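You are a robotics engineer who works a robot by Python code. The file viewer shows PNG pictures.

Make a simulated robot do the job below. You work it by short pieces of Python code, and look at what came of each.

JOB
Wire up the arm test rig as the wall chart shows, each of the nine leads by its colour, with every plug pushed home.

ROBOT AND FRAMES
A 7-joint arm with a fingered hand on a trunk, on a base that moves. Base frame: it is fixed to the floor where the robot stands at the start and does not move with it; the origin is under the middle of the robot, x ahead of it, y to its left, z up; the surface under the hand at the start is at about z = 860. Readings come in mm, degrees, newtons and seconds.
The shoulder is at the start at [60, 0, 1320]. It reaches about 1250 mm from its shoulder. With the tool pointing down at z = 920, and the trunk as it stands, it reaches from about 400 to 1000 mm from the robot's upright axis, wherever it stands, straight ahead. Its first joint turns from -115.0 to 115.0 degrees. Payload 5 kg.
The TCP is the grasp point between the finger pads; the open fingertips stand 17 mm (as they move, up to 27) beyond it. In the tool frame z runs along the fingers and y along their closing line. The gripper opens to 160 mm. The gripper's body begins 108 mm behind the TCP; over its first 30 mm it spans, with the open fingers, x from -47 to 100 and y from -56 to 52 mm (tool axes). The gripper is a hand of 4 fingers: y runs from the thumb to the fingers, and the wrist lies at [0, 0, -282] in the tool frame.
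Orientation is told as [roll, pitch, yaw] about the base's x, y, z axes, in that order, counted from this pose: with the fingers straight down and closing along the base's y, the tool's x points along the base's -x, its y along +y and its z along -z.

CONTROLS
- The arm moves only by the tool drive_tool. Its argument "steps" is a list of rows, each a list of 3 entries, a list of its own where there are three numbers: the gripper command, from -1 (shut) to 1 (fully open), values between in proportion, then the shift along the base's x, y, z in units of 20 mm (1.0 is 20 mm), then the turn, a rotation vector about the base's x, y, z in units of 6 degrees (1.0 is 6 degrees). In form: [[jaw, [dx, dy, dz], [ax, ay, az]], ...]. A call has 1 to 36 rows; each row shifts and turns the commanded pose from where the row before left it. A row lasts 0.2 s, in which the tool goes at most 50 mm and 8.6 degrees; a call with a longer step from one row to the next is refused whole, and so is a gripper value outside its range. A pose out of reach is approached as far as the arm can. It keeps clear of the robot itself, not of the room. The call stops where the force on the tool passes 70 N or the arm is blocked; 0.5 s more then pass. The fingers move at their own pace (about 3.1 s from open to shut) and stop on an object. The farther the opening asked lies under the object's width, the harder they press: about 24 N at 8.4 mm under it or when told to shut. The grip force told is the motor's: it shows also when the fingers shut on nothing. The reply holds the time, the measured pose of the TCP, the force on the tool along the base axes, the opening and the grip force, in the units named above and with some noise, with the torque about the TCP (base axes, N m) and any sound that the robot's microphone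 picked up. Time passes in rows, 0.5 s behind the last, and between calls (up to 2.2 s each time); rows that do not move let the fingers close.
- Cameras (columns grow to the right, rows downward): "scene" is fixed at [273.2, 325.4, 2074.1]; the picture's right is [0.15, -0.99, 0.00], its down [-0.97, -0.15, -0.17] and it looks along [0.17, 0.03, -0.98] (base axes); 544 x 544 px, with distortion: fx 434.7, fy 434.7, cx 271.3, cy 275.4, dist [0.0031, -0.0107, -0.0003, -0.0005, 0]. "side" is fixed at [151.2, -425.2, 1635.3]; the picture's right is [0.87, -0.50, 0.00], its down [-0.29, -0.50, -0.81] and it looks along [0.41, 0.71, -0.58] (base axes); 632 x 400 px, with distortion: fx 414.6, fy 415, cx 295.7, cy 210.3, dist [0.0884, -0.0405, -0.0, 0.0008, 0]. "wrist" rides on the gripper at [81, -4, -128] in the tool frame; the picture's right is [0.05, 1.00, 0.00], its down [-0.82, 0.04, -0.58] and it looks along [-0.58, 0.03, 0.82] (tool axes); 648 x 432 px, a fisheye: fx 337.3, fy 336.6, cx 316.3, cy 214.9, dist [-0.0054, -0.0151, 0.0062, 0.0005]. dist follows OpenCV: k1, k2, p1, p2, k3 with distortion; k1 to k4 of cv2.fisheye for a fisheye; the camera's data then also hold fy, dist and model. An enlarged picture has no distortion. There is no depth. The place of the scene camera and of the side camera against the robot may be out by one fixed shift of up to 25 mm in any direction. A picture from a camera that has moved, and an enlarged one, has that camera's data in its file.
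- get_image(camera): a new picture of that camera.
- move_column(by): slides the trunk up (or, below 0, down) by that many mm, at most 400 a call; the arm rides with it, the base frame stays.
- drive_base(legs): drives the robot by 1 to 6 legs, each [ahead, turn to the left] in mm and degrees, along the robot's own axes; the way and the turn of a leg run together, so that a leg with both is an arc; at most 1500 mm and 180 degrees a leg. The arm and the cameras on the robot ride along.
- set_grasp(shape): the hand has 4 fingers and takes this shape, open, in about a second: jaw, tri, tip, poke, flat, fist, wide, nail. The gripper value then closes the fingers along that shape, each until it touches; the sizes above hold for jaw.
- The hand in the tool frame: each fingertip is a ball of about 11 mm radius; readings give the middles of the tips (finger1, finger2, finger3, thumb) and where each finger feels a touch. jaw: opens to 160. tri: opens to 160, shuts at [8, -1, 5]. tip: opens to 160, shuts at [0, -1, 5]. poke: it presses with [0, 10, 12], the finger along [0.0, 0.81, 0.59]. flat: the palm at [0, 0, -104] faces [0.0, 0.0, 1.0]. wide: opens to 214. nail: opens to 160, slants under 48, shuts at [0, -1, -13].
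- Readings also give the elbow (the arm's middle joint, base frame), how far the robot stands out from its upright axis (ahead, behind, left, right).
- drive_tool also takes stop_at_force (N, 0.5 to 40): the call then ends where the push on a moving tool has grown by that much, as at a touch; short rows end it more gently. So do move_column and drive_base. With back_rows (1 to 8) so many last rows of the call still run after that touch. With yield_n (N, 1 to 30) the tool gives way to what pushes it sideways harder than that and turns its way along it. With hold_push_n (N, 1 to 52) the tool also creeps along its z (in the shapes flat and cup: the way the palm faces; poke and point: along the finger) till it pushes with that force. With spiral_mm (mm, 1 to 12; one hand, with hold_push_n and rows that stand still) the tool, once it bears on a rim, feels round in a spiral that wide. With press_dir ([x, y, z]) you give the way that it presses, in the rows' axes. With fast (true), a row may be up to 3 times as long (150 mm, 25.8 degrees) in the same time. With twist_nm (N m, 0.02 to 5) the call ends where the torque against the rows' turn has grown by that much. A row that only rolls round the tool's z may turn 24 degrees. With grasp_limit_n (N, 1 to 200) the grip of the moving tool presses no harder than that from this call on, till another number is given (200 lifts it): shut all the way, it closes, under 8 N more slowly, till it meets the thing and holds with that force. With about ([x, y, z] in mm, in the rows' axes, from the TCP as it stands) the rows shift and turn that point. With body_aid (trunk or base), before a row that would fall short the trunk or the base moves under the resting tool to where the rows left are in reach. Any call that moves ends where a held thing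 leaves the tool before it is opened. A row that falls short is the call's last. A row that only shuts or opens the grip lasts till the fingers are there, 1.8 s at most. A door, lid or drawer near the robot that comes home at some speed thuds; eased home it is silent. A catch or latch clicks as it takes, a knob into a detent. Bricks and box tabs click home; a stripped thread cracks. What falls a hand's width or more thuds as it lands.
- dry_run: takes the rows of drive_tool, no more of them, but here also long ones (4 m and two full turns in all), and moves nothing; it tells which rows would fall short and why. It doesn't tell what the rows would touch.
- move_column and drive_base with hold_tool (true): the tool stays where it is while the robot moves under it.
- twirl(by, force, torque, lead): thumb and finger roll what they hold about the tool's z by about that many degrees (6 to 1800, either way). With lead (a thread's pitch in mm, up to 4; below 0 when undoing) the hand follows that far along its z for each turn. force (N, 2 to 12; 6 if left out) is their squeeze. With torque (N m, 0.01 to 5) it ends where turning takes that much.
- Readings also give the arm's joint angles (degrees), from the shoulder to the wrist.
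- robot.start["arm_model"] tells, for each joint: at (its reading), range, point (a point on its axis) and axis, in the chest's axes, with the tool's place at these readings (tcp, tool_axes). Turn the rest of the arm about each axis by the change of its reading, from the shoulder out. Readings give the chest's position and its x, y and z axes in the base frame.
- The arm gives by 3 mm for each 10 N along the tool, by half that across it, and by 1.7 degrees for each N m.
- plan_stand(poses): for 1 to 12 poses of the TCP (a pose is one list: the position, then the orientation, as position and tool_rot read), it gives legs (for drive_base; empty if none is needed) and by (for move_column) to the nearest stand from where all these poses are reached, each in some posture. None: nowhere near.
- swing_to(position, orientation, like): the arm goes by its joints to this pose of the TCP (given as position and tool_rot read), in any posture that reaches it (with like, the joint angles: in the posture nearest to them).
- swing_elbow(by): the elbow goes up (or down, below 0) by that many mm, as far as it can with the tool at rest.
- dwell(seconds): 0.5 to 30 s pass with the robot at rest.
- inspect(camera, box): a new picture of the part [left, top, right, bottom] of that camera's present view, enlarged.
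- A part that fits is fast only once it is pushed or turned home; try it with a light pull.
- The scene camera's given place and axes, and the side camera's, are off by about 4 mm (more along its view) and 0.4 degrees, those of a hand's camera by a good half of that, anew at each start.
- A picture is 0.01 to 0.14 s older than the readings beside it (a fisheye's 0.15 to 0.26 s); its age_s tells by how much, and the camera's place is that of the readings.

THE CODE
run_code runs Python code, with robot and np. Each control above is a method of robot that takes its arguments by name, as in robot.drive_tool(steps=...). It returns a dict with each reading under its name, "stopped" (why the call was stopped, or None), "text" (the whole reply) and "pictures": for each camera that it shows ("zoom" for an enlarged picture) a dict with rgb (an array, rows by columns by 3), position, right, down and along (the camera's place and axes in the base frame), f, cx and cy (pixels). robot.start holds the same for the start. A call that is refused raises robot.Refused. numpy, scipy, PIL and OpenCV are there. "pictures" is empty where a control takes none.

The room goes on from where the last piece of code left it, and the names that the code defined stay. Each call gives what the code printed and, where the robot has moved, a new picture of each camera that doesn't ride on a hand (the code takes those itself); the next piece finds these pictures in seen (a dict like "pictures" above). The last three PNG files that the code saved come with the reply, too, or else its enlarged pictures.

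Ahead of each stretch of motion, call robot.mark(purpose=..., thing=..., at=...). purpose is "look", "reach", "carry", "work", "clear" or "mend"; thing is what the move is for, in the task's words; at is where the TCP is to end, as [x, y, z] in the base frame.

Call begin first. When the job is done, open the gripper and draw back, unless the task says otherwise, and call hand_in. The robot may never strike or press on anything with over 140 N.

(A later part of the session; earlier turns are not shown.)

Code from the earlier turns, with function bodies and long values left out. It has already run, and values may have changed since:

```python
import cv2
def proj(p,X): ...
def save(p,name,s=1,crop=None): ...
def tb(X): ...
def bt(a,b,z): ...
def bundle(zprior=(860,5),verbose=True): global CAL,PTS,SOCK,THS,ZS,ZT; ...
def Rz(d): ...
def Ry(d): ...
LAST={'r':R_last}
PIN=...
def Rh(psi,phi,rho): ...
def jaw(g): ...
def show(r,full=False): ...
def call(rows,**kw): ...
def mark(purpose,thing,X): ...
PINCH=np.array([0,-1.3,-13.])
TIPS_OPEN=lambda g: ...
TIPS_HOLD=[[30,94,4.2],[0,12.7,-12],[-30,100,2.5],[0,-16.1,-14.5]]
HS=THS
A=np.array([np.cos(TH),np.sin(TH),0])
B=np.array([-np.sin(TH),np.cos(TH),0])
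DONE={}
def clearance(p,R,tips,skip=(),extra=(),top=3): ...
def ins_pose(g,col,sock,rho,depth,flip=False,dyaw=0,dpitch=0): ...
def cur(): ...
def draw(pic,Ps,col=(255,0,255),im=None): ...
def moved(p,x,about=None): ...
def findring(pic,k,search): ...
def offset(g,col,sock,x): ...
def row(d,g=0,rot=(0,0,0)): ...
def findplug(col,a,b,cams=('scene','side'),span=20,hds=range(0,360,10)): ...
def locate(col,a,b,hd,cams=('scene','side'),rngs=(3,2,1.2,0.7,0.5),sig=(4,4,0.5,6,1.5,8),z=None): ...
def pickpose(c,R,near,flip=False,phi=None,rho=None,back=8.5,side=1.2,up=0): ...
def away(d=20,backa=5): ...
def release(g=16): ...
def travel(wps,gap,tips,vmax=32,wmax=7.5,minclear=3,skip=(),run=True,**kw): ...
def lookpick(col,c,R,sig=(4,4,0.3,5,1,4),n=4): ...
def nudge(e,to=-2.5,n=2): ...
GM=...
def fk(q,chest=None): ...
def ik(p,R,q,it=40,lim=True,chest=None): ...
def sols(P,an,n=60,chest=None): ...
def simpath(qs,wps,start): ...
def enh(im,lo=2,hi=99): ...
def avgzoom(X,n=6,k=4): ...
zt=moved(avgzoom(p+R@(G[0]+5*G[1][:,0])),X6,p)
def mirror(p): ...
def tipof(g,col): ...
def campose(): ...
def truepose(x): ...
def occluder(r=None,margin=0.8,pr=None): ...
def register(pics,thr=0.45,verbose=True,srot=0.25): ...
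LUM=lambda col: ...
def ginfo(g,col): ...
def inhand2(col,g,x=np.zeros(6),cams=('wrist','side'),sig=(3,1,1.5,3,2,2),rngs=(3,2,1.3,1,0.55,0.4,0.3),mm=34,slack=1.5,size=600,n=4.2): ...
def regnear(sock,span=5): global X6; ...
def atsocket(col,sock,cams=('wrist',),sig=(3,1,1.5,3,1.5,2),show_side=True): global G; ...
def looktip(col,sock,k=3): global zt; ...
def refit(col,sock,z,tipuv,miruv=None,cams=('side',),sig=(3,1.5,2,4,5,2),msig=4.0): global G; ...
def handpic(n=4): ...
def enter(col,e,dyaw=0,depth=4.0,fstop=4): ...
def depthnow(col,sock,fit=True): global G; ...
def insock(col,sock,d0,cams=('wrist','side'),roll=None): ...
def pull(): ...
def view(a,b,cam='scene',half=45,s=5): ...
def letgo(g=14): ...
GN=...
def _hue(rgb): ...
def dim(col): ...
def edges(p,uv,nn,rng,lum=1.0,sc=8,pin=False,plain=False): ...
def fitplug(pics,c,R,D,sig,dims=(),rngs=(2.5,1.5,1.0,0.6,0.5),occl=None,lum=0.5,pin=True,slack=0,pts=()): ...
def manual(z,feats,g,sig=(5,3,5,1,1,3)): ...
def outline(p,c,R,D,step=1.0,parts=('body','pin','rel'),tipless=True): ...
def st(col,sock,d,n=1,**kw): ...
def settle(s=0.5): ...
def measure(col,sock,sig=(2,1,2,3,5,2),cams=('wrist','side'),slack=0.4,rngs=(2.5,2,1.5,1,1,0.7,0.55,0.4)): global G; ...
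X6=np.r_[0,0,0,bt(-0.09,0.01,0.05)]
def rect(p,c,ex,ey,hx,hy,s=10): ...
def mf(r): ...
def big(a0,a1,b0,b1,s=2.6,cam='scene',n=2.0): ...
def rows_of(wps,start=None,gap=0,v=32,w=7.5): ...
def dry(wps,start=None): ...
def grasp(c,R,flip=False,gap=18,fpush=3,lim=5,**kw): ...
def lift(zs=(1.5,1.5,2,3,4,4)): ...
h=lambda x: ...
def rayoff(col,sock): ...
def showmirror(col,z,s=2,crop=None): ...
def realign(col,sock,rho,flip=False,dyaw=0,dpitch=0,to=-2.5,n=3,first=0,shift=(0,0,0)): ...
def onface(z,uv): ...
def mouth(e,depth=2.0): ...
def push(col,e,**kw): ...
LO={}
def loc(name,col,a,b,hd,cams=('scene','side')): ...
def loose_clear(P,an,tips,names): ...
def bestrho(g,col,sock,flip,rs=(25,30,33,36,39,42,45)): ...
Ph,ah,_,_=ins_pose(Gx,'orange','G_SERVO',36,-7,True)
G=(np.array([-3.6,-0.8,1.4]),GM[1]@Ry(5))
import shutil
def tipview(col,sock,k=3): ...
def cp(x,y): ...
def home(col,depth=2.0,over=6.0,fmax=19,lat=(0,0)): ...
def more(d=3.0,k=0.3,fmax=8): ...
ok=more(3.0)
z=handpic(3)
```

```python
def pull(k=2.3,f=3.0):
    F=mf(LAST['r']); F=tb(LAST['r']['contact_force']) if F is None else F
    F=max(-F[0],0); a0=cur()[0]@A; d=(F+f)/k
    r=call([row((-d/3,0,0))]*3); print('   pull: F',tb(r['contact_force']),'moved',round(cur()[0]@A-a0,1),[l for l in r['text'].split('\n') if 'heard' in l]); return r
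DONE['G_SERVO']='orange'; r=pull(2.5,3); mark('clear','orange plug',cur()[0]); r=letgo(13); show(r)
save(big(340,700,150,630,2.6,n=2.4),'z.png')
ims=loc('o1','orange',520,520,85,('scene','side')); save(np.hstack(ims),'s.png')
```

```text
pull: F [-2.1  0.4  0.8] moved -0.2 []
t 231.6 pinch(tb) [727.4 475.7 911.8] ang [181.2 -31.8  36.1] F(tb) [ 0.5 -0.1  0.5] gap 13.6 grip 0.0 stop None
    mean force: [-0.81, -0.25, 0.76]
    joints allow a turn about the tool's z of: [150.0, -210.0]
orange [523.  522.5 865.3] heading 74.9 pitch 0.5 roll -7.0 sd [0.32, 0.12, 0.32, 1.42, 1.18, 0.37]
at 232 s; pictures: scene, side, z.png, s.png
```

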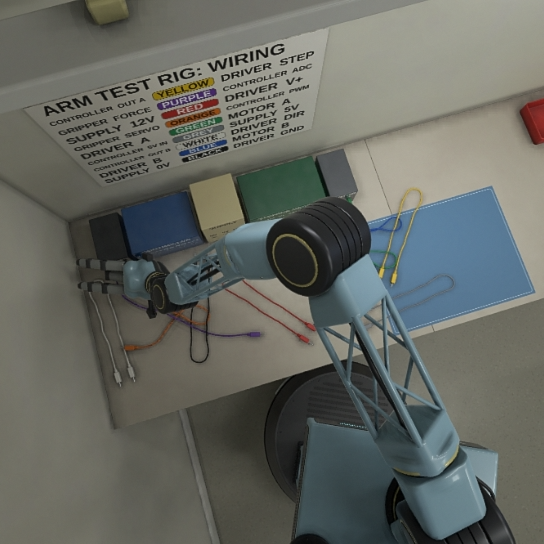

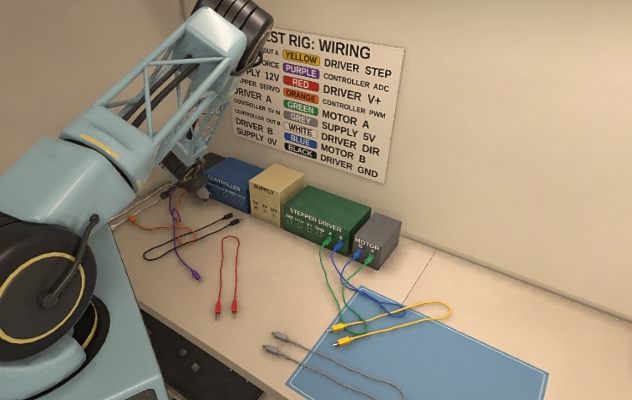

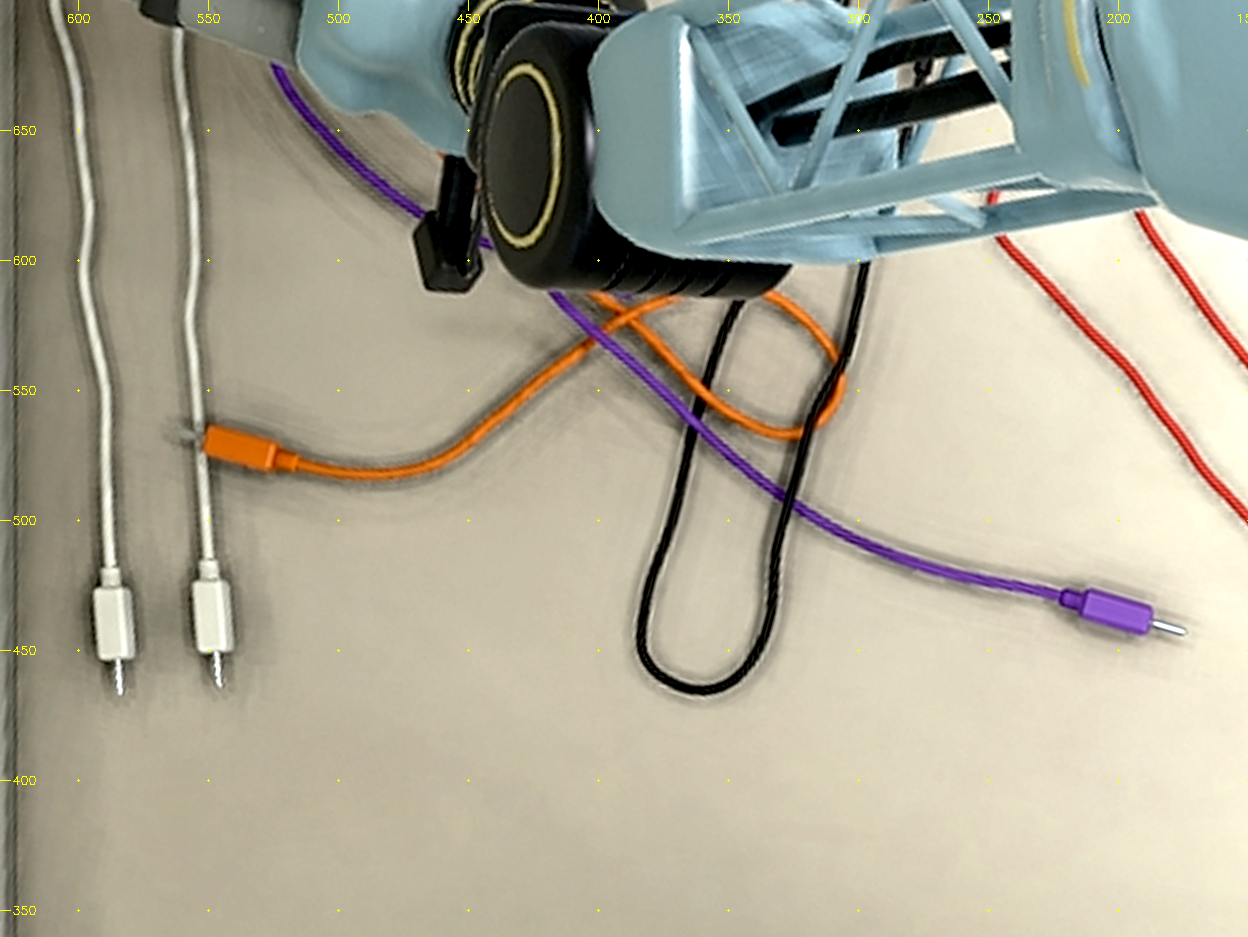

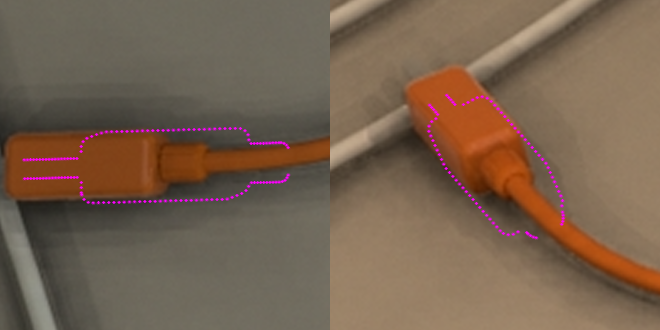

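```python
ims=loc('o1','orange',528,537,77,('scene','side')); save(np.hstack(ims),'s.png')
LO.pop('o2',None)
for dy in (0,6):
    Pk,ak=pickpose(*LO['o1'],HS+250,True,rho=10,back=9.5); ak[0]+=dy; Rk=Rh(*ak)
    print(dy,ak-[HS,0,0],loose_clear(Pk,ak,TIPS_OPEN(18),['w1','w2']),loose_clear(Pk,ak,TIPS_HOLD,['w1','w2']),clearance(Pk-Rk@PINCH,Rk,TIPS_OPEN(18),top=2))
bestrho((np.array([-3,-0.6,2.]),GM[1]@Ry(3)),'orange','C_PWM',True,(30,35,40,45))
```

```text
orange [527.3 536.3 864.7] heading 74.5 pitch -1.0 roll -0.9 sd [0.17, 0.05, 0.21, 0.9, 0.75, 0.2]
0 [254.5 -28.   10. ] [(10.1, 'w1', 'f2m'), (38.7, 'w2', 'f2m')] [(12.6, 'w1', 'f2m'), (12.6, 'w2', 'f3d')] [(0.9, 'table', 'thd'), (27.3, 'wall', 'f3d')]
6 [260.5 -28.   10. ] [(11.8, 'w1', 'f2m'), (42.6, 'w2', 'f2m')] [(14.0, 'w1', 'f2m'), (16.0, 'w2', 'f3d')] [(0.9, 'table', 'thd'), (39.0, 'wall', 'f3d')]
30 [(9.3, 'grip', 'f3d'), (10.1, 'ctrl', 'thd'), (17.8, 'G_FORCE', 'f1d')] [(9.9, 'ctrl', 'thd')]
35 [(10.1, 'ctrl', 'thd'), (16.1, 'grip', 'f3d'), (21.8, 'table', 'thm')] [(9.9, 'ctrl', 'thd')]
40 [(10.1, 'ctrl', 'thd'), (18.1, 'table', 'thm'), (20.8, 'grip', 'f2m')] [(9.9, 'ctrl', 'thd')]
45 [(10.1, 'ctrl', 'thd'), (14.4, 'table', 'thm'), (22.9, 'grip', 'f2m')] [(9.9, 'ctrl', 'thd')]
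at 232 s; pictures: s.png
```

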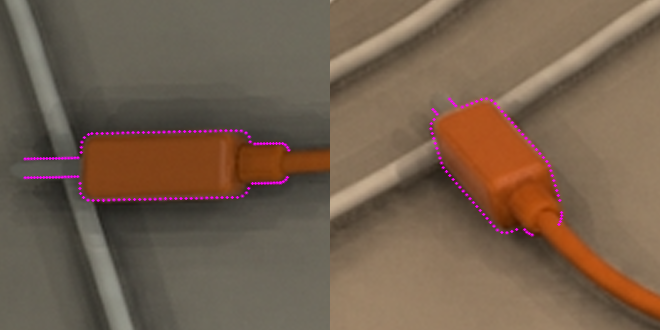

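```python
c,R=LO['o1']; Pk,ak=pickpose(c,R,HS+250,True,rho=10,back=9.5); a0=cur()[1]
w0=[away(22,8),(bt(650,465,ZT+105),a0*0.8+0.2*ak),(Pk+[0,0,60]+bt(10,-12,0),ak*0.93+0.07*a0),(Pk+[0,0,18],ak)]
mark('reach','orange plug',Pk)
r=travel(w0,lambda f,q:13+5*min(1,max(0,3*f-0.6)),TIPS_OPEN(18),skip=('G_SERVO',))
if r:
    r=settle(); c,R,im=lookpick('orange',c,R); save(enh(im),'z.png')
```

```text
rows 15 clear [(17.7, 'ctrl', 'thd', 0), (18.9, 'table', 'thd', 14)]
t 235.1 pinch(tb) [528.3 524.7 891.5] ang [254.9 -28.1  10.1] F(tb) [-0.5 -0.1  0.1] gap 15.6 grip 0.1 stop None
    joints allow a turn about the tool's z of: [360.0, -110.0]
   rows 15 err [ 2.4 -2.1 -2.1] [ 0.4 -0.1  0.1] q [-42.6, 63.7, 30.9, 103.2, -17.0, 2.9, -116.7]
wrist fit [525.  535.8 864.6] heading 74.7 roll 0.2 shift [-2.3 -0.6 -0.1]
at 236 s; pictures: scene, side, z.png
```

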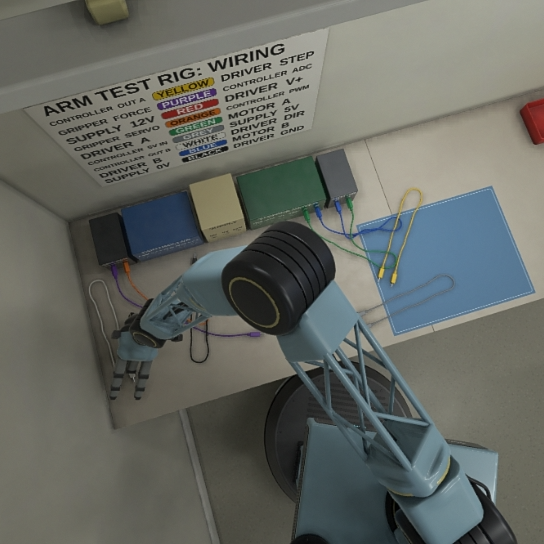

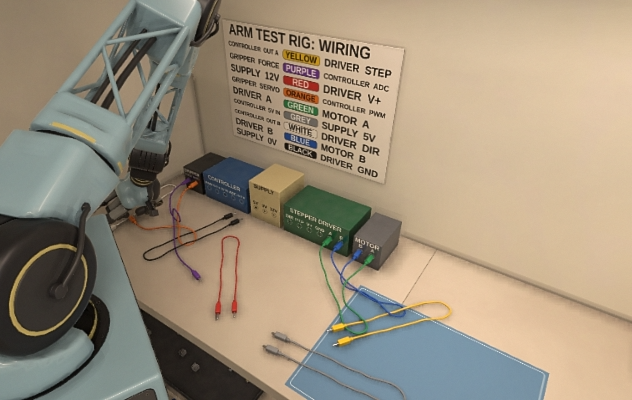

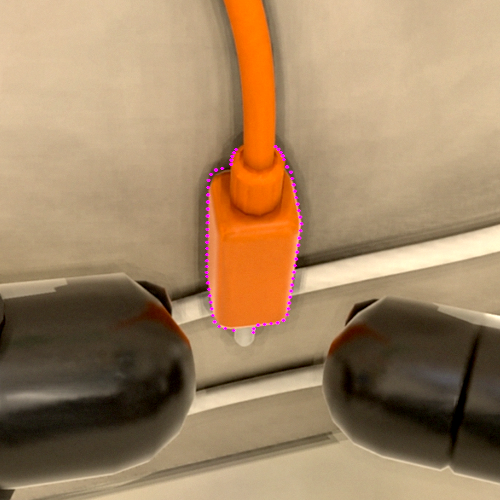

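```python
def pick(col,c,R,flip,sock,rho=10,back=9.5):
    global G
    r=grasp(c,R,flip,rho=rho,back=back)
    if not r: return False
    mark('carry','%s plug to %s'%(col,NAME[sock]),SOCK[sock]-40*A); r=lift()
    G,ims,_=inhand2(col,GM if flip else GN,cams=('wrist',),sig=(2,1,1.5,3,4,2),size=420); save(enh(ims[0]),'s.png')
    print('elbow',tb(r['elbow']))
    return r['finger_gap']>1.5 and r['grip_force']>7 and sum(t is not None for t in touches(r))>=2
def touches(r):
    l=[l for l in r['text'].split('\n') if l.startswith('touch')]
    return eval(l[0].split(':')[1].replace('-,','None,').replace('-]','None]')) if l else []
NAME={'G_FORCE':'GRIPPER FORCE','G_SERVO':'GRIPPER SERVO','C_PWM':'CONTROLLER PWM','C_OUTA':'CONTROLLER OUT A','C_5VIN':'CONTROLLER 5V IN','C_ADC':'CONTROLLER ADC','C_OUTB':'CONTROLLER OUT B','S_5V':'SUPPLY 5V','S_0V':'SUPPLY 0V','S_12V':'SUPPLY 12V','D_DIR':'DRIVER DIR','D_STEP':'DRIVER STEP','D_VP':'DRIVER V+','D_GND':'DRIVER GND'}
ok=pick('orange',c,R,True,'C_PWM'); print(ok)
if ok:
    Ph,ah,_,_=ins_pose((G[0]+[0,0,1],GM[1]@Ry(2)),'orange','C_PWM',36,-8,True); ah[0]+=360; P0,a0=cur()
    w1=[(P0+[0,0,30]+bt(4,-5,0),a0+[-4,0,2]),(bt(590,465,ZT+95),np.array([HS+215,-28,24])),(Ph-30*A+[0,0,14]+3*B,ah+[3,0,0]),(Ph,ah)]
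    r=travel(w1,0,LAST['r']['fingertips'],vmax=28,wmax=6.5)
    if r: r=settle(); show(r); tipview('orange','C_PWM')
```

```text
t 237.7 pinch(tb) [523.5 527.8 876.6] ang [254.8 -28.1  10. ] F(tb) [-0.1 -1.3  2.5] gap 16.5 grip 0.0 stop stopped in row 8: the force on the tool changed by as much as was asked; the commanded pose now lies on the row's line, as far along as the tool got
    touch: [-, -, -, [8.5, -22.5, -1.6]]
    joints allow a turn about the tool's z of: [360.0, -200.0]
    stopped in row 8: the force on the tool changed by as much as was asked; the commanded pose now lies on the row's line, as far along as the tool got
t 240.2 pinch(tb) [522.5 527.8 876.2] ang [254.7 -28.    9.9] F(tb) [ 0.2 -1.1  3.1] gap 7.9 grip 4.8 stop None
    mean force: [-0.4, -0.68, 2.88]
    touch: [[34.8, 102.7, 7.3], [1.0, 5.0, -7.3], -, [5.1, -7.9, -6.5]]
    joints allow a turn about the tool's z of: [360.0, -120.0]
[[29.6, 104.9, -0.3], [-0.4, 13.2, -12.6], [-30.2, 104.2, -0.2], [0.4, -17.5, -13.5]]
t 241.9 pinch(tb) [522.  528.3 888.9] ang [254.8 -27.8   9.8] F(tb) [ 0.1  0.2 -0.1] gap 3.4 grip 10.6 stop None
    touch: [-, [-0.3, 4.3, -3.0], -, [0.9, -8.3, -2.7]]
    joints allow a turn about the tool's z of: [360.0, -110.0]
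[[30.6, 93.4, 5.1], [0.0, 10.3, -12.2], [-30.4, 93.7, 5.1], [-0.5, -16.2, -14.4]]
in hand: centre [-1.9, -1.0, 1.8] tip [-28.4, -1.1, 10.8] phi 18.7 delta -0.3 sd [0.85, 0.07, 0.68, 1.26, 1.24, 0.24] off [0. 0. 0.]
elbow [ 488.   138.3 1508.9]
True
rows 16 clear [(14.8, 'grip', 'f3d', 15), (14.8, 'table', 'f1d', 0)]
t 245.7 pinch(tb) [707.4 415.5 913.1] ang [179.8 -28.   36.1] F(tb) [ 0.1  0.3 -0.2] gap 1.7 grip 10.5 stop None
    touch: [-, [-0.4, 4.2, -2.1], -, [-0.2, -7.5, -2.0]]
    joints allow a turn about the tool's z of: [160.0, -210.0]
   rows 16 err [ 2.2 -3.5  2.1] [-0.2  0.   0.1] q [-26.9, 66.9, 35.4, 106.6, 10.1, -26.5, -84.9]
t 246.2 pinch(tb) [707.3 415.4 913.1] ang [179.8 -28.   36.1] F(tb) [0.2 0.2 0.2] gap 1.7 grip 11.3 stop None
    mean force: [0.04, 0.07, -0.21]
    touch: [-, [0.1, 3.9, -2.3], -, [-0.5, -8.5, -1.7]]
true-minus-cam(tb) [1.44, 0.97, -1.84] [-0.03, 0.01, 0.11] sd [0.27, 0.13, 0.21] C_OUTA:0.58/0.4 C_5VIN:0.68/0.4 S_5V:0.66/1.2 S_0V:0.71/0.5 S_12V:0.67/0.9
predicted tip (2x) [641.1 919.6] mirror [ 632.6 1028.4] socket [687.  819.7]
tip-socket (a,b,z) [-4.67, -6.56, 5.46] yaw -5.8 pitch 7.4
crop origin 450 500 (shown 2x more)
at 246 s; pictures: scene, side, s.png, z.png
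```

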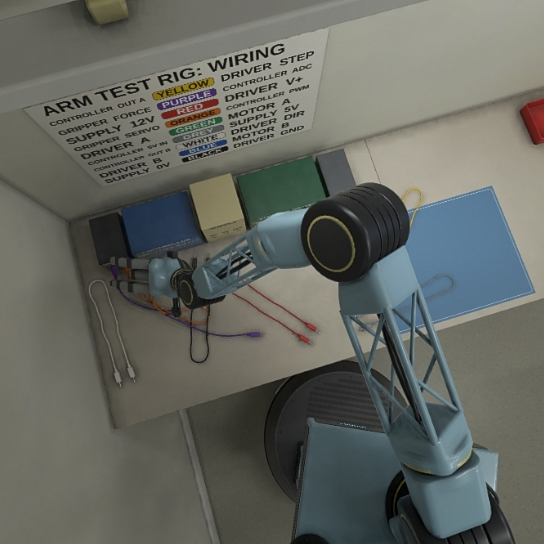

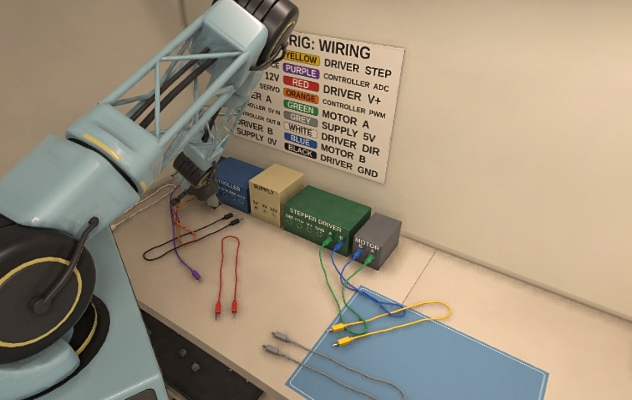

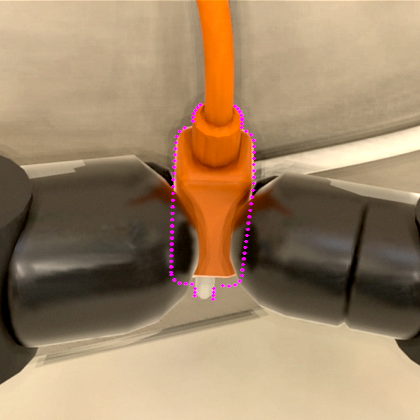

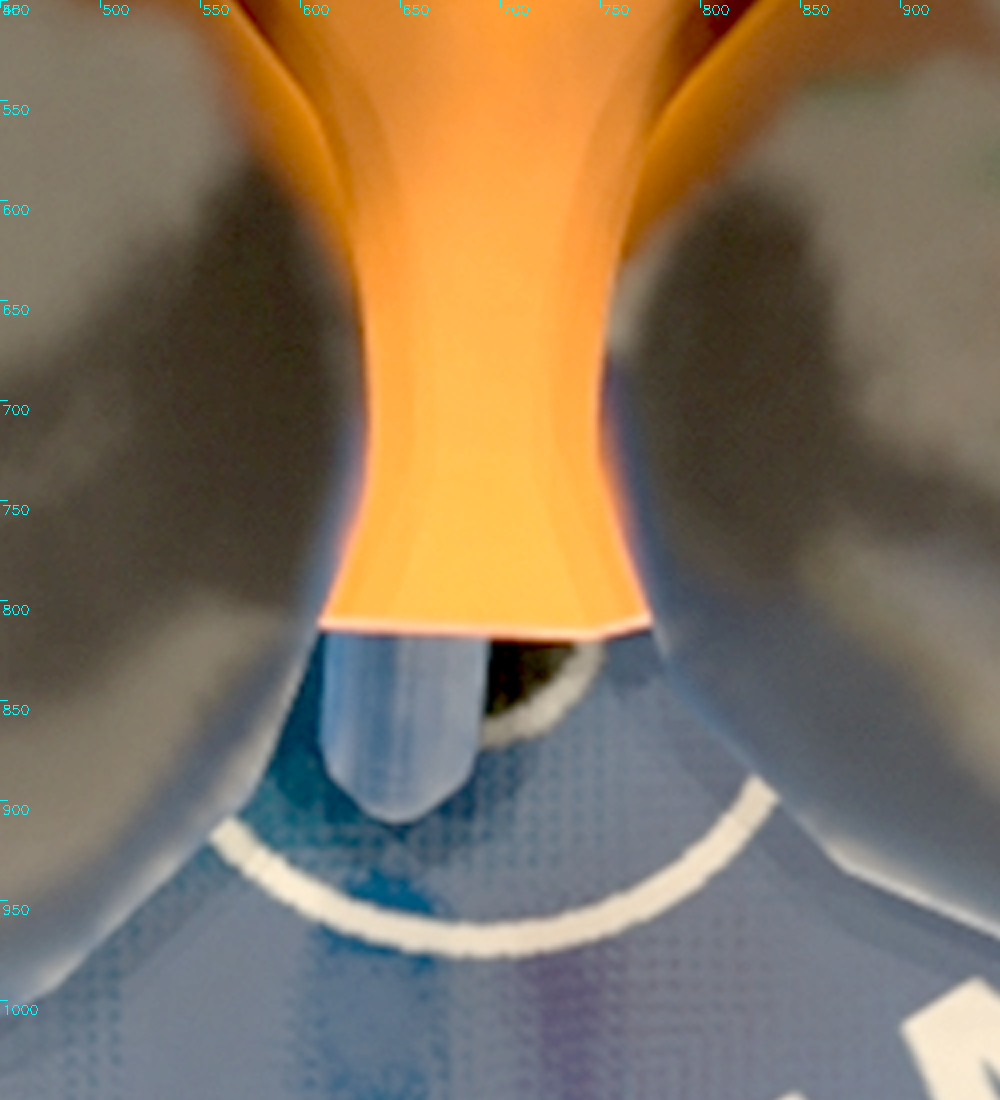

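```python
G=(np.array([-3.,-0.6,4.5]),G[1])
e=refit('orange','C_PWM',zt,cp(400,747),cp(376,950),cams=(),sig=(3,1.5,3,4,6,2),msig=2.0)
```

```text
centre [-1.5, -0.7, 3.4] tip [-27.7, -0.8, 13.3] phi 20.7 delta -0.3 [0.23, 0.04, 0.21, 1.31, 0.27, 0.13] [0. 0. 0.]
tip-socket (a,b,z) [-4.12, -4.81, 3.56] yaw -4.6 pitch 5.7
at 246 s; pictures: z.png
```

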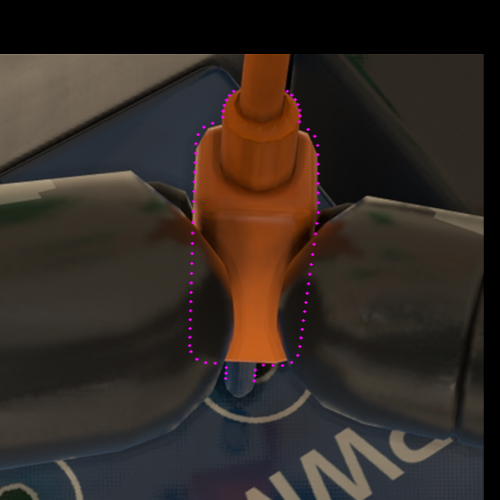

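```python
mark('work','orange plug into CONTROLLER PWM',Ph+22*A)
r=realign('orange','C_PWM',36,True,to=-3,n=3)
tipview('orange','C_PWM')
```

```text
home clearance [(9.2, 'ctrl', 'thd'), (10.6, 'grip', 'f3d'), (23.0, 'table', 'thm')] [-179.7  -20.9   36. ]
turn [-2.5  5.2  4.5] shift [ 1.2  2.4 -0.5]
t 247.3 pinch(tb) [710.2 421.  912.9] ang [179.8 -20.6  35.9] F(tb) [ 0.5 -1.1 -0.7] gap 1.9 grip 11.1 stop None
    mean force: [0.13, 0.14, -0.28]
    touch: [-, [-0.6, 4.2, -2.8], -, [0.4, -8.6, -2.4]]
    joints allow a turn about the tool's z of: [200.0, -220.0]
true-minus-cam(tb) [1.02, 0.41, -1.47] [-0.01, 0.01, 0.04] sd [0.19, 0.12, 0.19] C_PWM:0.54/0.1 C_OUTA:0.76/0.3 C_5VIN:0.58/0.4 C_OUTB:0.65/0.3 S_5V:0.66/0.7 S_0V:0.71/0.4
predicted tip (2x) [637.9 910.5] mirror [ 629.2 1031. ] socket [ 594.3 1007.7]
tip-socket (a,b,z) [-3.71, 2.54, -0.57] yaw -0.4 pitch 0.0
crop origin 350 700 (shown 2x more)
at 247 s; pictures: scene, side, z.png
```

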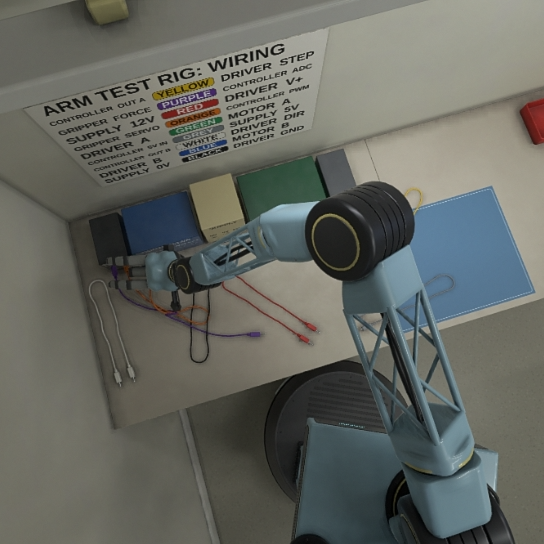

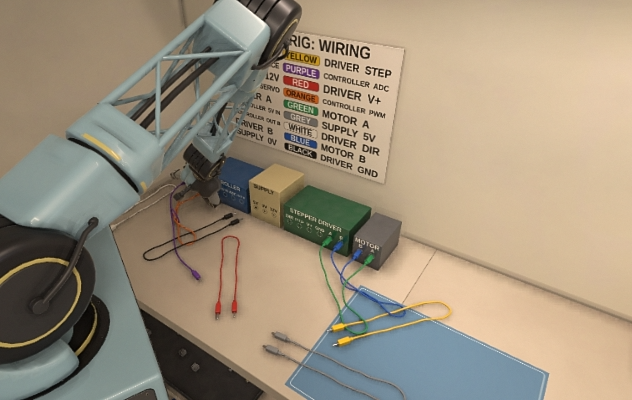

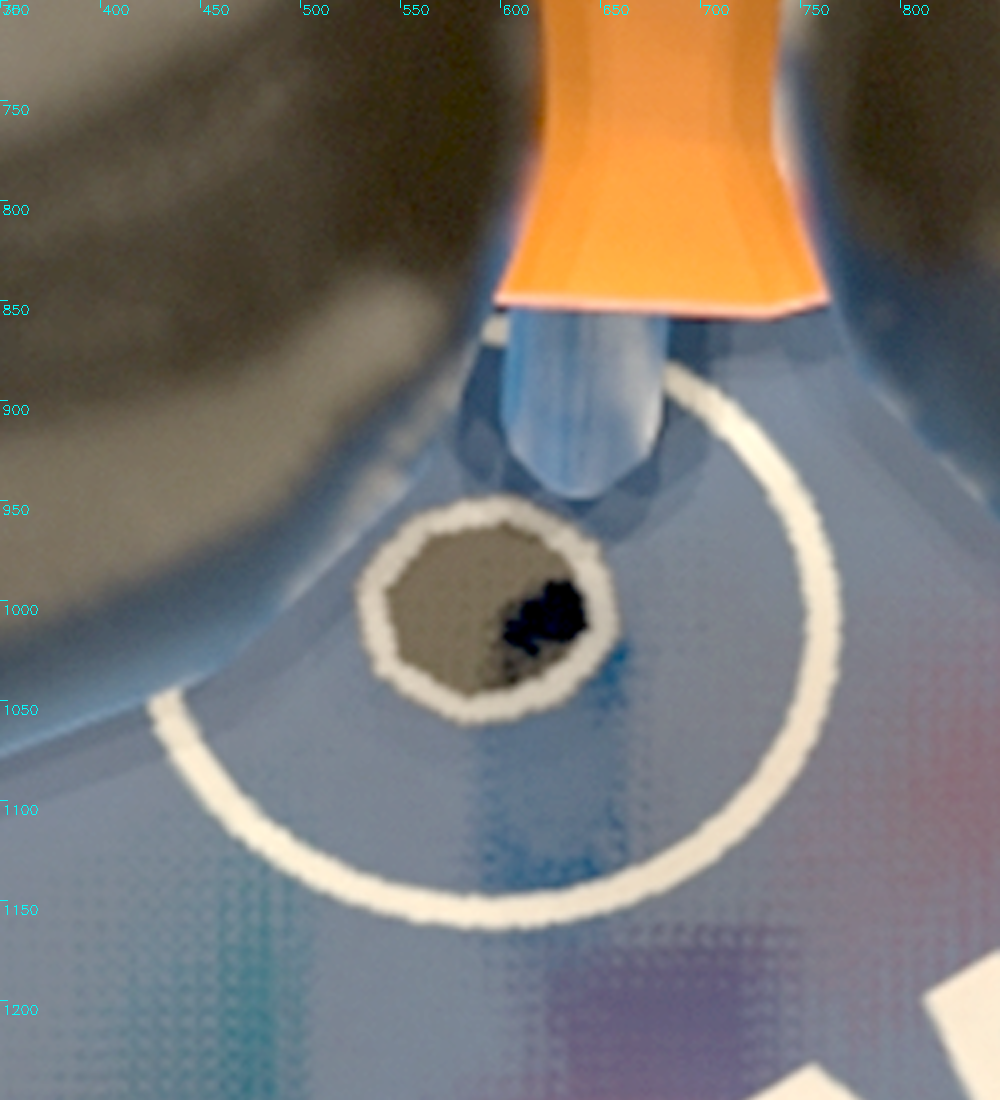

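```python
def centre(col,sock,e,to=-1.8,tol=0.55,tries=2):
    for i in range(tries):
        if np.hypot(e[1],e[2])<tol: break
        d=np.array([max(to-e[0],0) if i==0 else 0.3,-e[1],-e[2]]); k=2 if np.linalg.norm(d)>2 else 1
        r=call([row(d/k)]*k+[row((0,0,0))]*3); regnear(sock); e=offset(G,col,sock,X6)
    return e
def seat(col,sock,e,lat=(0,0),over=7.5):
    e=centre(col,sock,e)
    if np.hypot(e[1],e[2])>1.0: print('not centred'); return False
    ok=push(col,e,lat=lat,over=over)
    if not ok and LAST['r']['grip_force']>20 and tb(LAST['r']['contact_force'])[0]<-6: ok=more(2.5)
    z=handpic(3); save(enh(z['rgb']),'z.png',1); print('SNAP' if ok else 'no snap'); return ok
e=offset(G,'orange','C_PWM',X6)
ok=seat('orange','C_PWM',e,lat=(-1.0,0.5))
```

```text
tip-socket (a,b,z) [-3.71, 2.54, -0.57] yaw -0.4 pitch 0.0
true-minus-cam(tb) [2.26, 0.74, -1.18] [-0.09, 0.01, 0.1] sd [0.2, 0.14, 0.19] C_PWM:0.49/0.4 C_OUTA:0.74/0.2 C_5VIN:0.64/0.4 C_OUTB:0.58/0.7 S_5V:0.66/0.8 S_0V:0.69/0.5
tip-socket (a,b,z) [-2.03, -0.22, -0.32] yaw -0.4 pitch -0.1
t 249.9 pinch(tb) [714.9 418.8 913.5] ang [179.8 -20.7  36. ] F(tb) [ 0.4  0.1 -0.2] gap 1.9 grip 10.8 stop None
    mean force: [0.18, 0.17, -0.13]
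    touch: [-, [0.4, 4.3, -2.1], -, [-0.5, -7.8, -2.9]]
    joints allow a turn about the tool's z of: [200.0, -220.0]
   mean F(tb) [ 0.2  0.1 -0.1]
t 251.9 pinch(tb) [727.6 417.5 912.8] ang [179.8 -20.3  35.9] F(tb) [-13.3   0.3   1.8] gap 1.0 grip 24.0 stop None
    mean force: [-11.55, -5.71, 1.19]
    touch: [-, [-0.4, 3.4, -2.4], -, [-1.4, -7.2, -2.1]]
    joints allow a turn about the tool's z of: [210.0, -230.0]
    heard: snap
   mean F(tb) [-12.9  -0.2   1.2]
SNAP
at 252 s; pictures: scene, side, z.png
```

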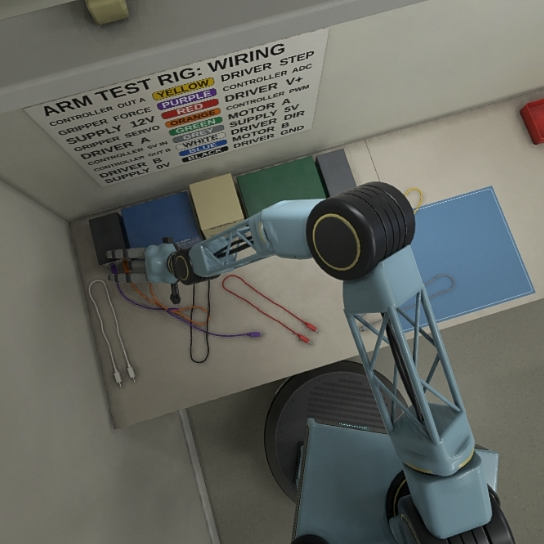

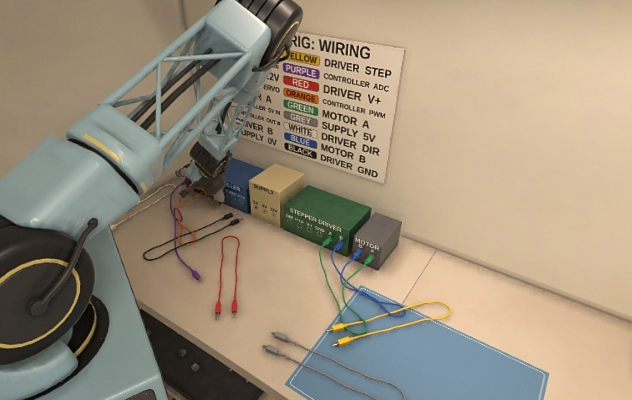

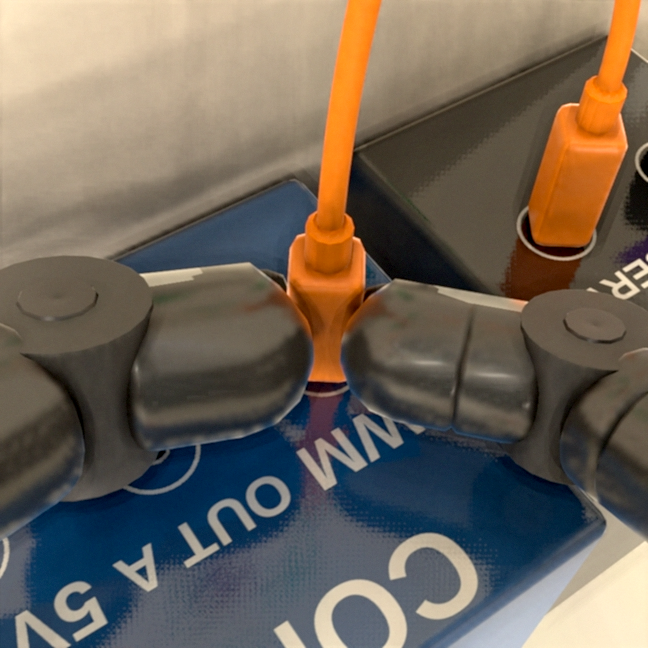

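```python
def pull(k=2.0,f=3.0):
    F=mf(LAST['r']); F=tb(LAST['r']['contact_force']) if F is None else F
    F=max(-F[0],0); a0=cur()[0]@A; d=(F+f)/k
    r=call([row((-d/3,0,0))]*3+[row((0,0,0))]*2); print('   pull: F',mf(r),'moved',round(cur()[0]@A-a0,1),[l for l in r['text'].split('\n') if 'heard' in l]); return r
def letgo(g=13):
    F=mf(LAST['r']); F=tb(LAST['r']['contact_force']) if F is None else F
    r=call([row((max(F[0],0)/2.4,0,0),g=0),[jaw(g),[0,0,0],[0,0,0]]],grasp_limit_n=200); return r
def finish(col,sock,k=2.0,f=3.0):
    DONE[sock]=col; pull(k,f); mark('clear',col+' plug',cur()[0]); r=letgo(13); show(r)
finish('orange','C_PWM')
ims=loc('kl','black',705,307,-13,('side',))+loc('kr','black',694,269,-13,('side',)); save(np.hstack(ims),'s.png')
for dy in (0,4,8):
    Pk,ak=pickpose(*LO['kr'],HS+170,True,rho=10,back=9.5); ak[0]+=dy; Rk=Rh(*ak)
    print(dy,ak-[HS,0,0],loose_clear(Pk,ak,TIPS_OPEN(18),['kl']),clearance(Pk-Rk@PINCH,Rk,TIPS_OPEN(18),skip=('table',),top=2),clearance(Pk-Rk@PINCH,Rk,TIPS_HOLD,skip=('table',),top=2))
```

```text
pull: F [-1.9  0.3 -0. ] moved -0.1 []
t 255.1 pinch(tb) [727.  417.2 913.2] ang [179.9 -20.8  35.9] F(tb) [ 0.1 -0.4  0.1] gap 13.9 grip 0.0 stop None
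    mean force: [-0.2, -0.28, 0.28]
    joints allow a turn about the tool's z of: [210.0, -230.0]
black [703.7 307.2 865.3] heading -13.6 pitch -2.1 roll -12.6 sd [0.41, 0.6, 0.49, 2.52, 0.91, 1.42]
black [692.1 270.1 865.3] heading -9.4 pitch -2.6 roll -12.6 sd [0.4, 0.57, 0.49, 2.63, 0.85, 1.18]
0 [170.6 -28.   10. ] [(2.2, 'kl', 'f2d')] [(11.9, 'ctrl', 'f3d'), (25.0, 'C_PWM', 'f3d')] [(7.7, 'ctrl', 'f3d'), (46.7, 'C_PWM', 'f3d')]
4 [174.6 -28.   10. ] [(2.8, 'kl', 'f2d')] [(20.0, 'ctrl', 'f3d'), (22.3, 'C_PWM', 'f3d')] [(14.3, 'ctrl', 'f3d'), (43.5, 'C_PWM', 'f3d')]
8 [178.6 -28.   10. ] [(3.7, 'kl', 'f2d')] [(22.0, 'C_PWM', 'f3d'), (23.3, 'C_PWMr', 'f3d')] [(21.1, 'ctrl', 'f3d'), (40.9, 'C_PWM', 'f3d')]
at 255 s; pictures: scene, side, s.png
```

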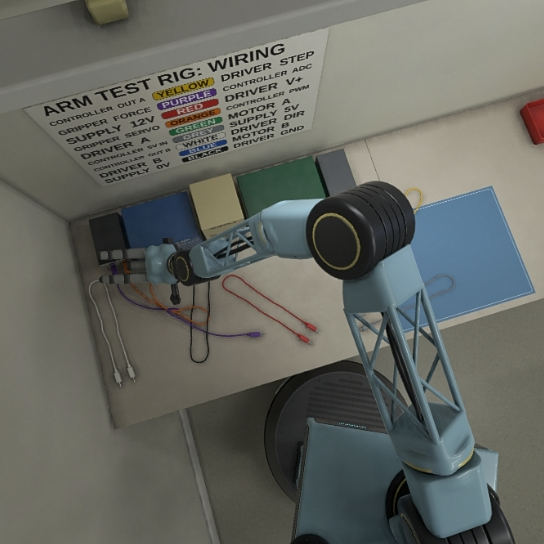

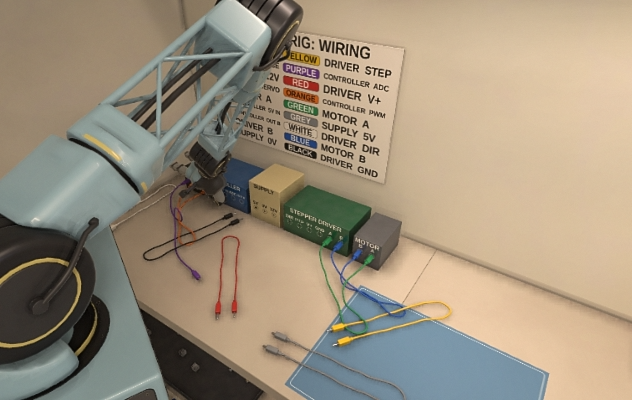

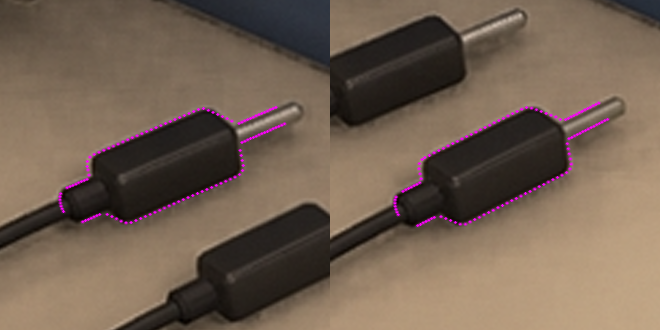

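```python
c,R=LO['kr']; R=Rz(HS-11); Pk,ak=pickpose(c,R,HS+170,True,rho=11,back=9.5); a0=cur()[1]
w0=[away(22,8),(bt(680,345,ZT+85),a0*0.6+0.4*ak),(Pk+[0,0,42]+bt(-2,6,0),ak*0.93+0.07*a0),(Pk+[0,0,18],ak)]
mark('reach','black plug',Pk)
r=travel(w0,lambda f,q:13+5*min(1,max(0,3*f-0.6)),TIPS_OPEN(18),skip=('C_PWM',))
if r:
    r=settle(); c,R,im=lookpick('black',c,R); save(enh(im),'z.png'); print(tb(r['elbow']))
```

```text
rows 9 clear [(8.8, 'ctrl', 'f3d', 8), (9.3, 'ctrl', 'f3d', 7)]
t 257.4 pinch(tb) [680.5 269.1 894.8] ang [169.1 -28.   11.1] F(tb) [ 0.2  0.1 -1. ] gap 17.0 grip 0.1 stop None
    joints allow a turn about the tool's z of: [310.0, -210.0]
   rows 9 err [-2.  -1.6  1.3] [0.1 0.  0.1] q [-48.9, 55.0, 6.5, 113.8, 38.7, -22.3, -90.4]
wrist fit [691.2 268.8 865.1] heading -13.2 roll 3.7 shift [-0.9 -1.3 -0.2]
[ 449.   153.8 1571.3]
at 258 s; pictures: scene, side, z.png
```

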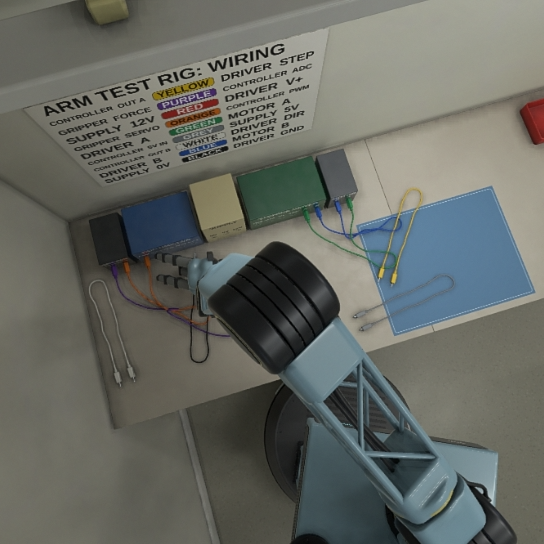

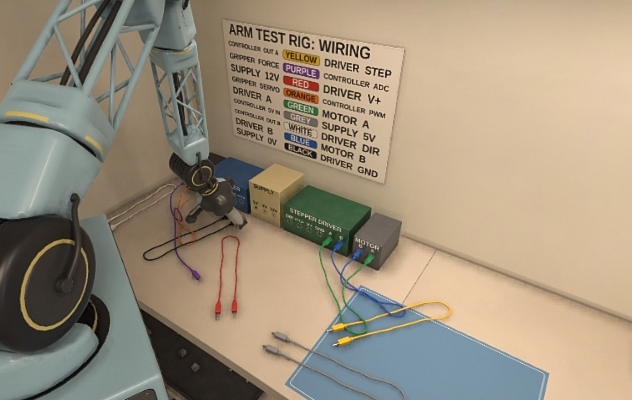

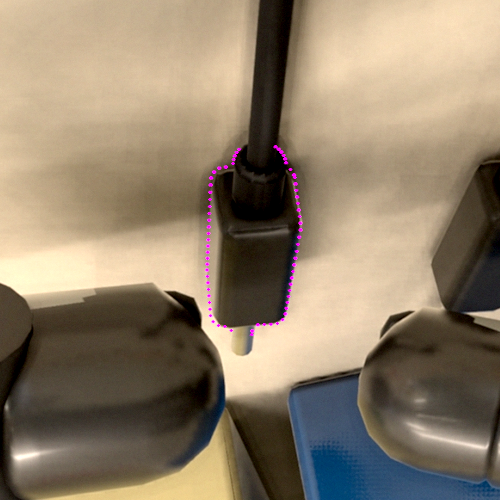

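```python
r=grasp(c,Rz(2)@R,True,rho=11,back=9)
if r:
    PL=bt(368,178,ZT+16.5); aL=np.array([HS+86,-28,11.]); mark('carry','black plug out of the tangle',PL); r=lift((1.5,2,3,4,5))
    G,ims,_=inhand2('black',GM,cams=('wrist',),sig=(2,1,1.5,3,4,2),size=420); save(enh(ims[0]),'s.png')
    if r['finger_gap']>1.5 and r['grip_force']>7:
        P0,a0=cur()
        w1=[(P0+[0,0,40]+bt(-14,0,0),a0+[-3,0,0]),(bt(540,275,ZT+190),np.array([HS+140,-28,11])),(bt(410,255,ZT+175),np.array([HS+105,-28,11])),(bt(368,178,ZT+60),aL),(PL+[0,0,4],aL)]
        r=travel(w1,0,LAST['r']['fingertips'],vmax=30,wmax=6.5,minclear=1)
```

```text
t 259.9 pinch(tb) [682.1 271.8 875.3] ang [168.9 -27.8  10.9] F(tb) [-0.7  0.1  1.5] gap 18.0 grip 0.0 stop stopped in row 8: the force on the tool changed by as much as was asked; the commanded pose now lies on the row's line, as far along as the tool got
    touch: [-, -, -, [7.8, -22.5, -3.3]]
    joints allow a turn about the tool's z of: [290.0, -210.0]
    stopped in row 8: the force on the tool changed by as much as was asked; the commanded pose now lies on the row's line, as far along as the tool got
t 262.0 pinch(tb) [682.1 271.7 874.8] ang [169.  -27.9  11. ] F(tb) [-1.5 -1.6  3.3] gap 6.7 grip 4.9 stop None
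    mean force: [0.09, -0.91, 4.02]
    touch: [-, [2.4, 5.6, -8.8], -, [6.0, -9.8, -3.2]]
    joints allow a turn about the tool's z of: [290.0, -210.0]
[[30.3, 102.5, 0.8], [-0.2, 12.7, -11.2], [-31.0, 100.4, 1.4], [-0.2, -17.0, -14.0]]
t 263.4 pinch(tb) [683.4 272.5 890.6] ang [169.1 -28.1  11.1] F(tb) [-0.3  0.1 -0.4] gap 3.1 grip 11.0 stop None
    touch: [-, [1.3, 4.5, -2.9], -, [1.1, -7.0, -2.6]]
    joints allow a turn about the tool's z of: [310.0, -210.0]
[[29.5, 94.0, 5.7], [-0.7, 11.7, -10.6], [-30.0, 93.3, 4.8], [0.2, -16.3, -14.5]]
in hand: centre [-2.0, -0.8, 2.9] tip [-28.5, -1.6, 14.6] phi 23.8 delta -1.6 sd [1.27, 0.07, 0.77, 1.29, 0.93, 0.23] off [0. 0. 0.]
rows 22 clear [(-1.6, 'table', 'f1d', 21), (5.5, 'ctrl', 'f3d', 0)]
NOT RUN every row is in reach
at 263 s; pictures: scene, side, s.png
```

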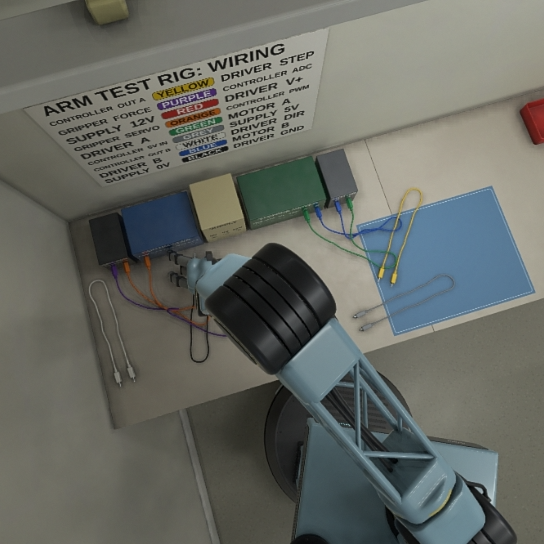

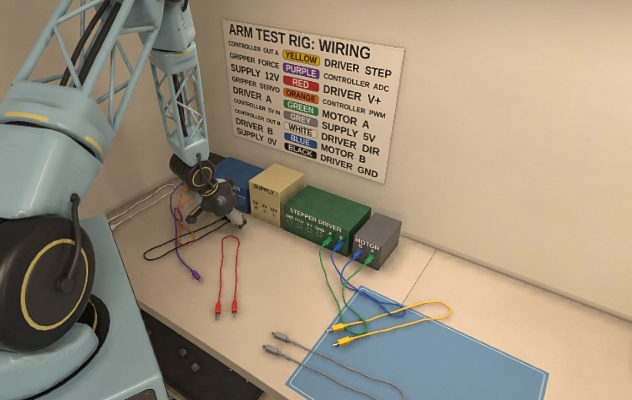

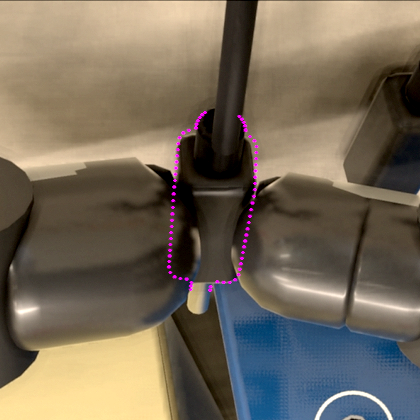

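```python
LO['p2']=(bt(465,200,ZT+6),Rz(HS-103)); LO['r1']=(bt(414,77,ZT+6),Rz(HS+218)); LO['r2']=(bt(438,47,ZT+6),Rz(HS+218))
PL=bt(376,180,ZT+21); aL=np.array([HS+62,-25,15.]); print(loose_clear(PL,aL,LAST['r']['fingertips'],['p2','r1']))
P0,a0=cur()
w1=[(P0+[0,0,40]+bt(-14,0,0),a0+[-3,0,0]),(bt(540,275,ZT+190),np.array([HS+135,-28,11])),(bt(415,255,ZT+175),np.array([HS+92,-27,12])),(bt(378,185,ZT+65),aL+[4,0,0]),(PL,aL)]
r=travel(w1,0,LAST['r']['fingertips'],vmax=30,wmax=6.5,minclear=1)
if r:
    mark('clear','black plug',PL); r=call([[jaw(16),[0,0,0],[0,0,0]]],grasp_limit_n=200); show(r)
    save(big(310,770,20,630,2.0,n=2.0),'z.png')
```

```text
[(20.6, 'p2', 'f1d'), (26.5, 'r1', 'f3d')]
rows 23 clear [(5.5, 'ctrl', 'f3d', 0), (5.8, 'table', 'thd', 22)]
t 268.4 pinch(tb) [372.  179.5 881. ] ang [ 62.2 -25.   15.1] F(tb) [0.1 0.3 0.3] gap 2.5 grip 10.9 stop None
    touch: [-, [0.7, 4.6, -2.2], -, [1.6, -7.2, -3.1]]
    joints allow a turn about the tool's z of: [250.0, -140.0]
   rows 23 err [-4.  -0.5  0.5] [ 0.2 -0.   0.1] q [-75.9, 53.9, -4.4, 127.5, 140.5, -25.6, -61.7]
t 269.9 pinch(tb) [372.3 179.2 880.5] ang [ 62.1 -24.9  15.1] F(tb) [-1.3 -0.5  0.3] gap 16.3 grip 0.0 stop None
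    mean force: [-0.16, 0.02, 0.52]
    joints allow a turn about the tool's z of: [250.0, -140.0]
at 270 s; pictures: scene, side, z.png
```

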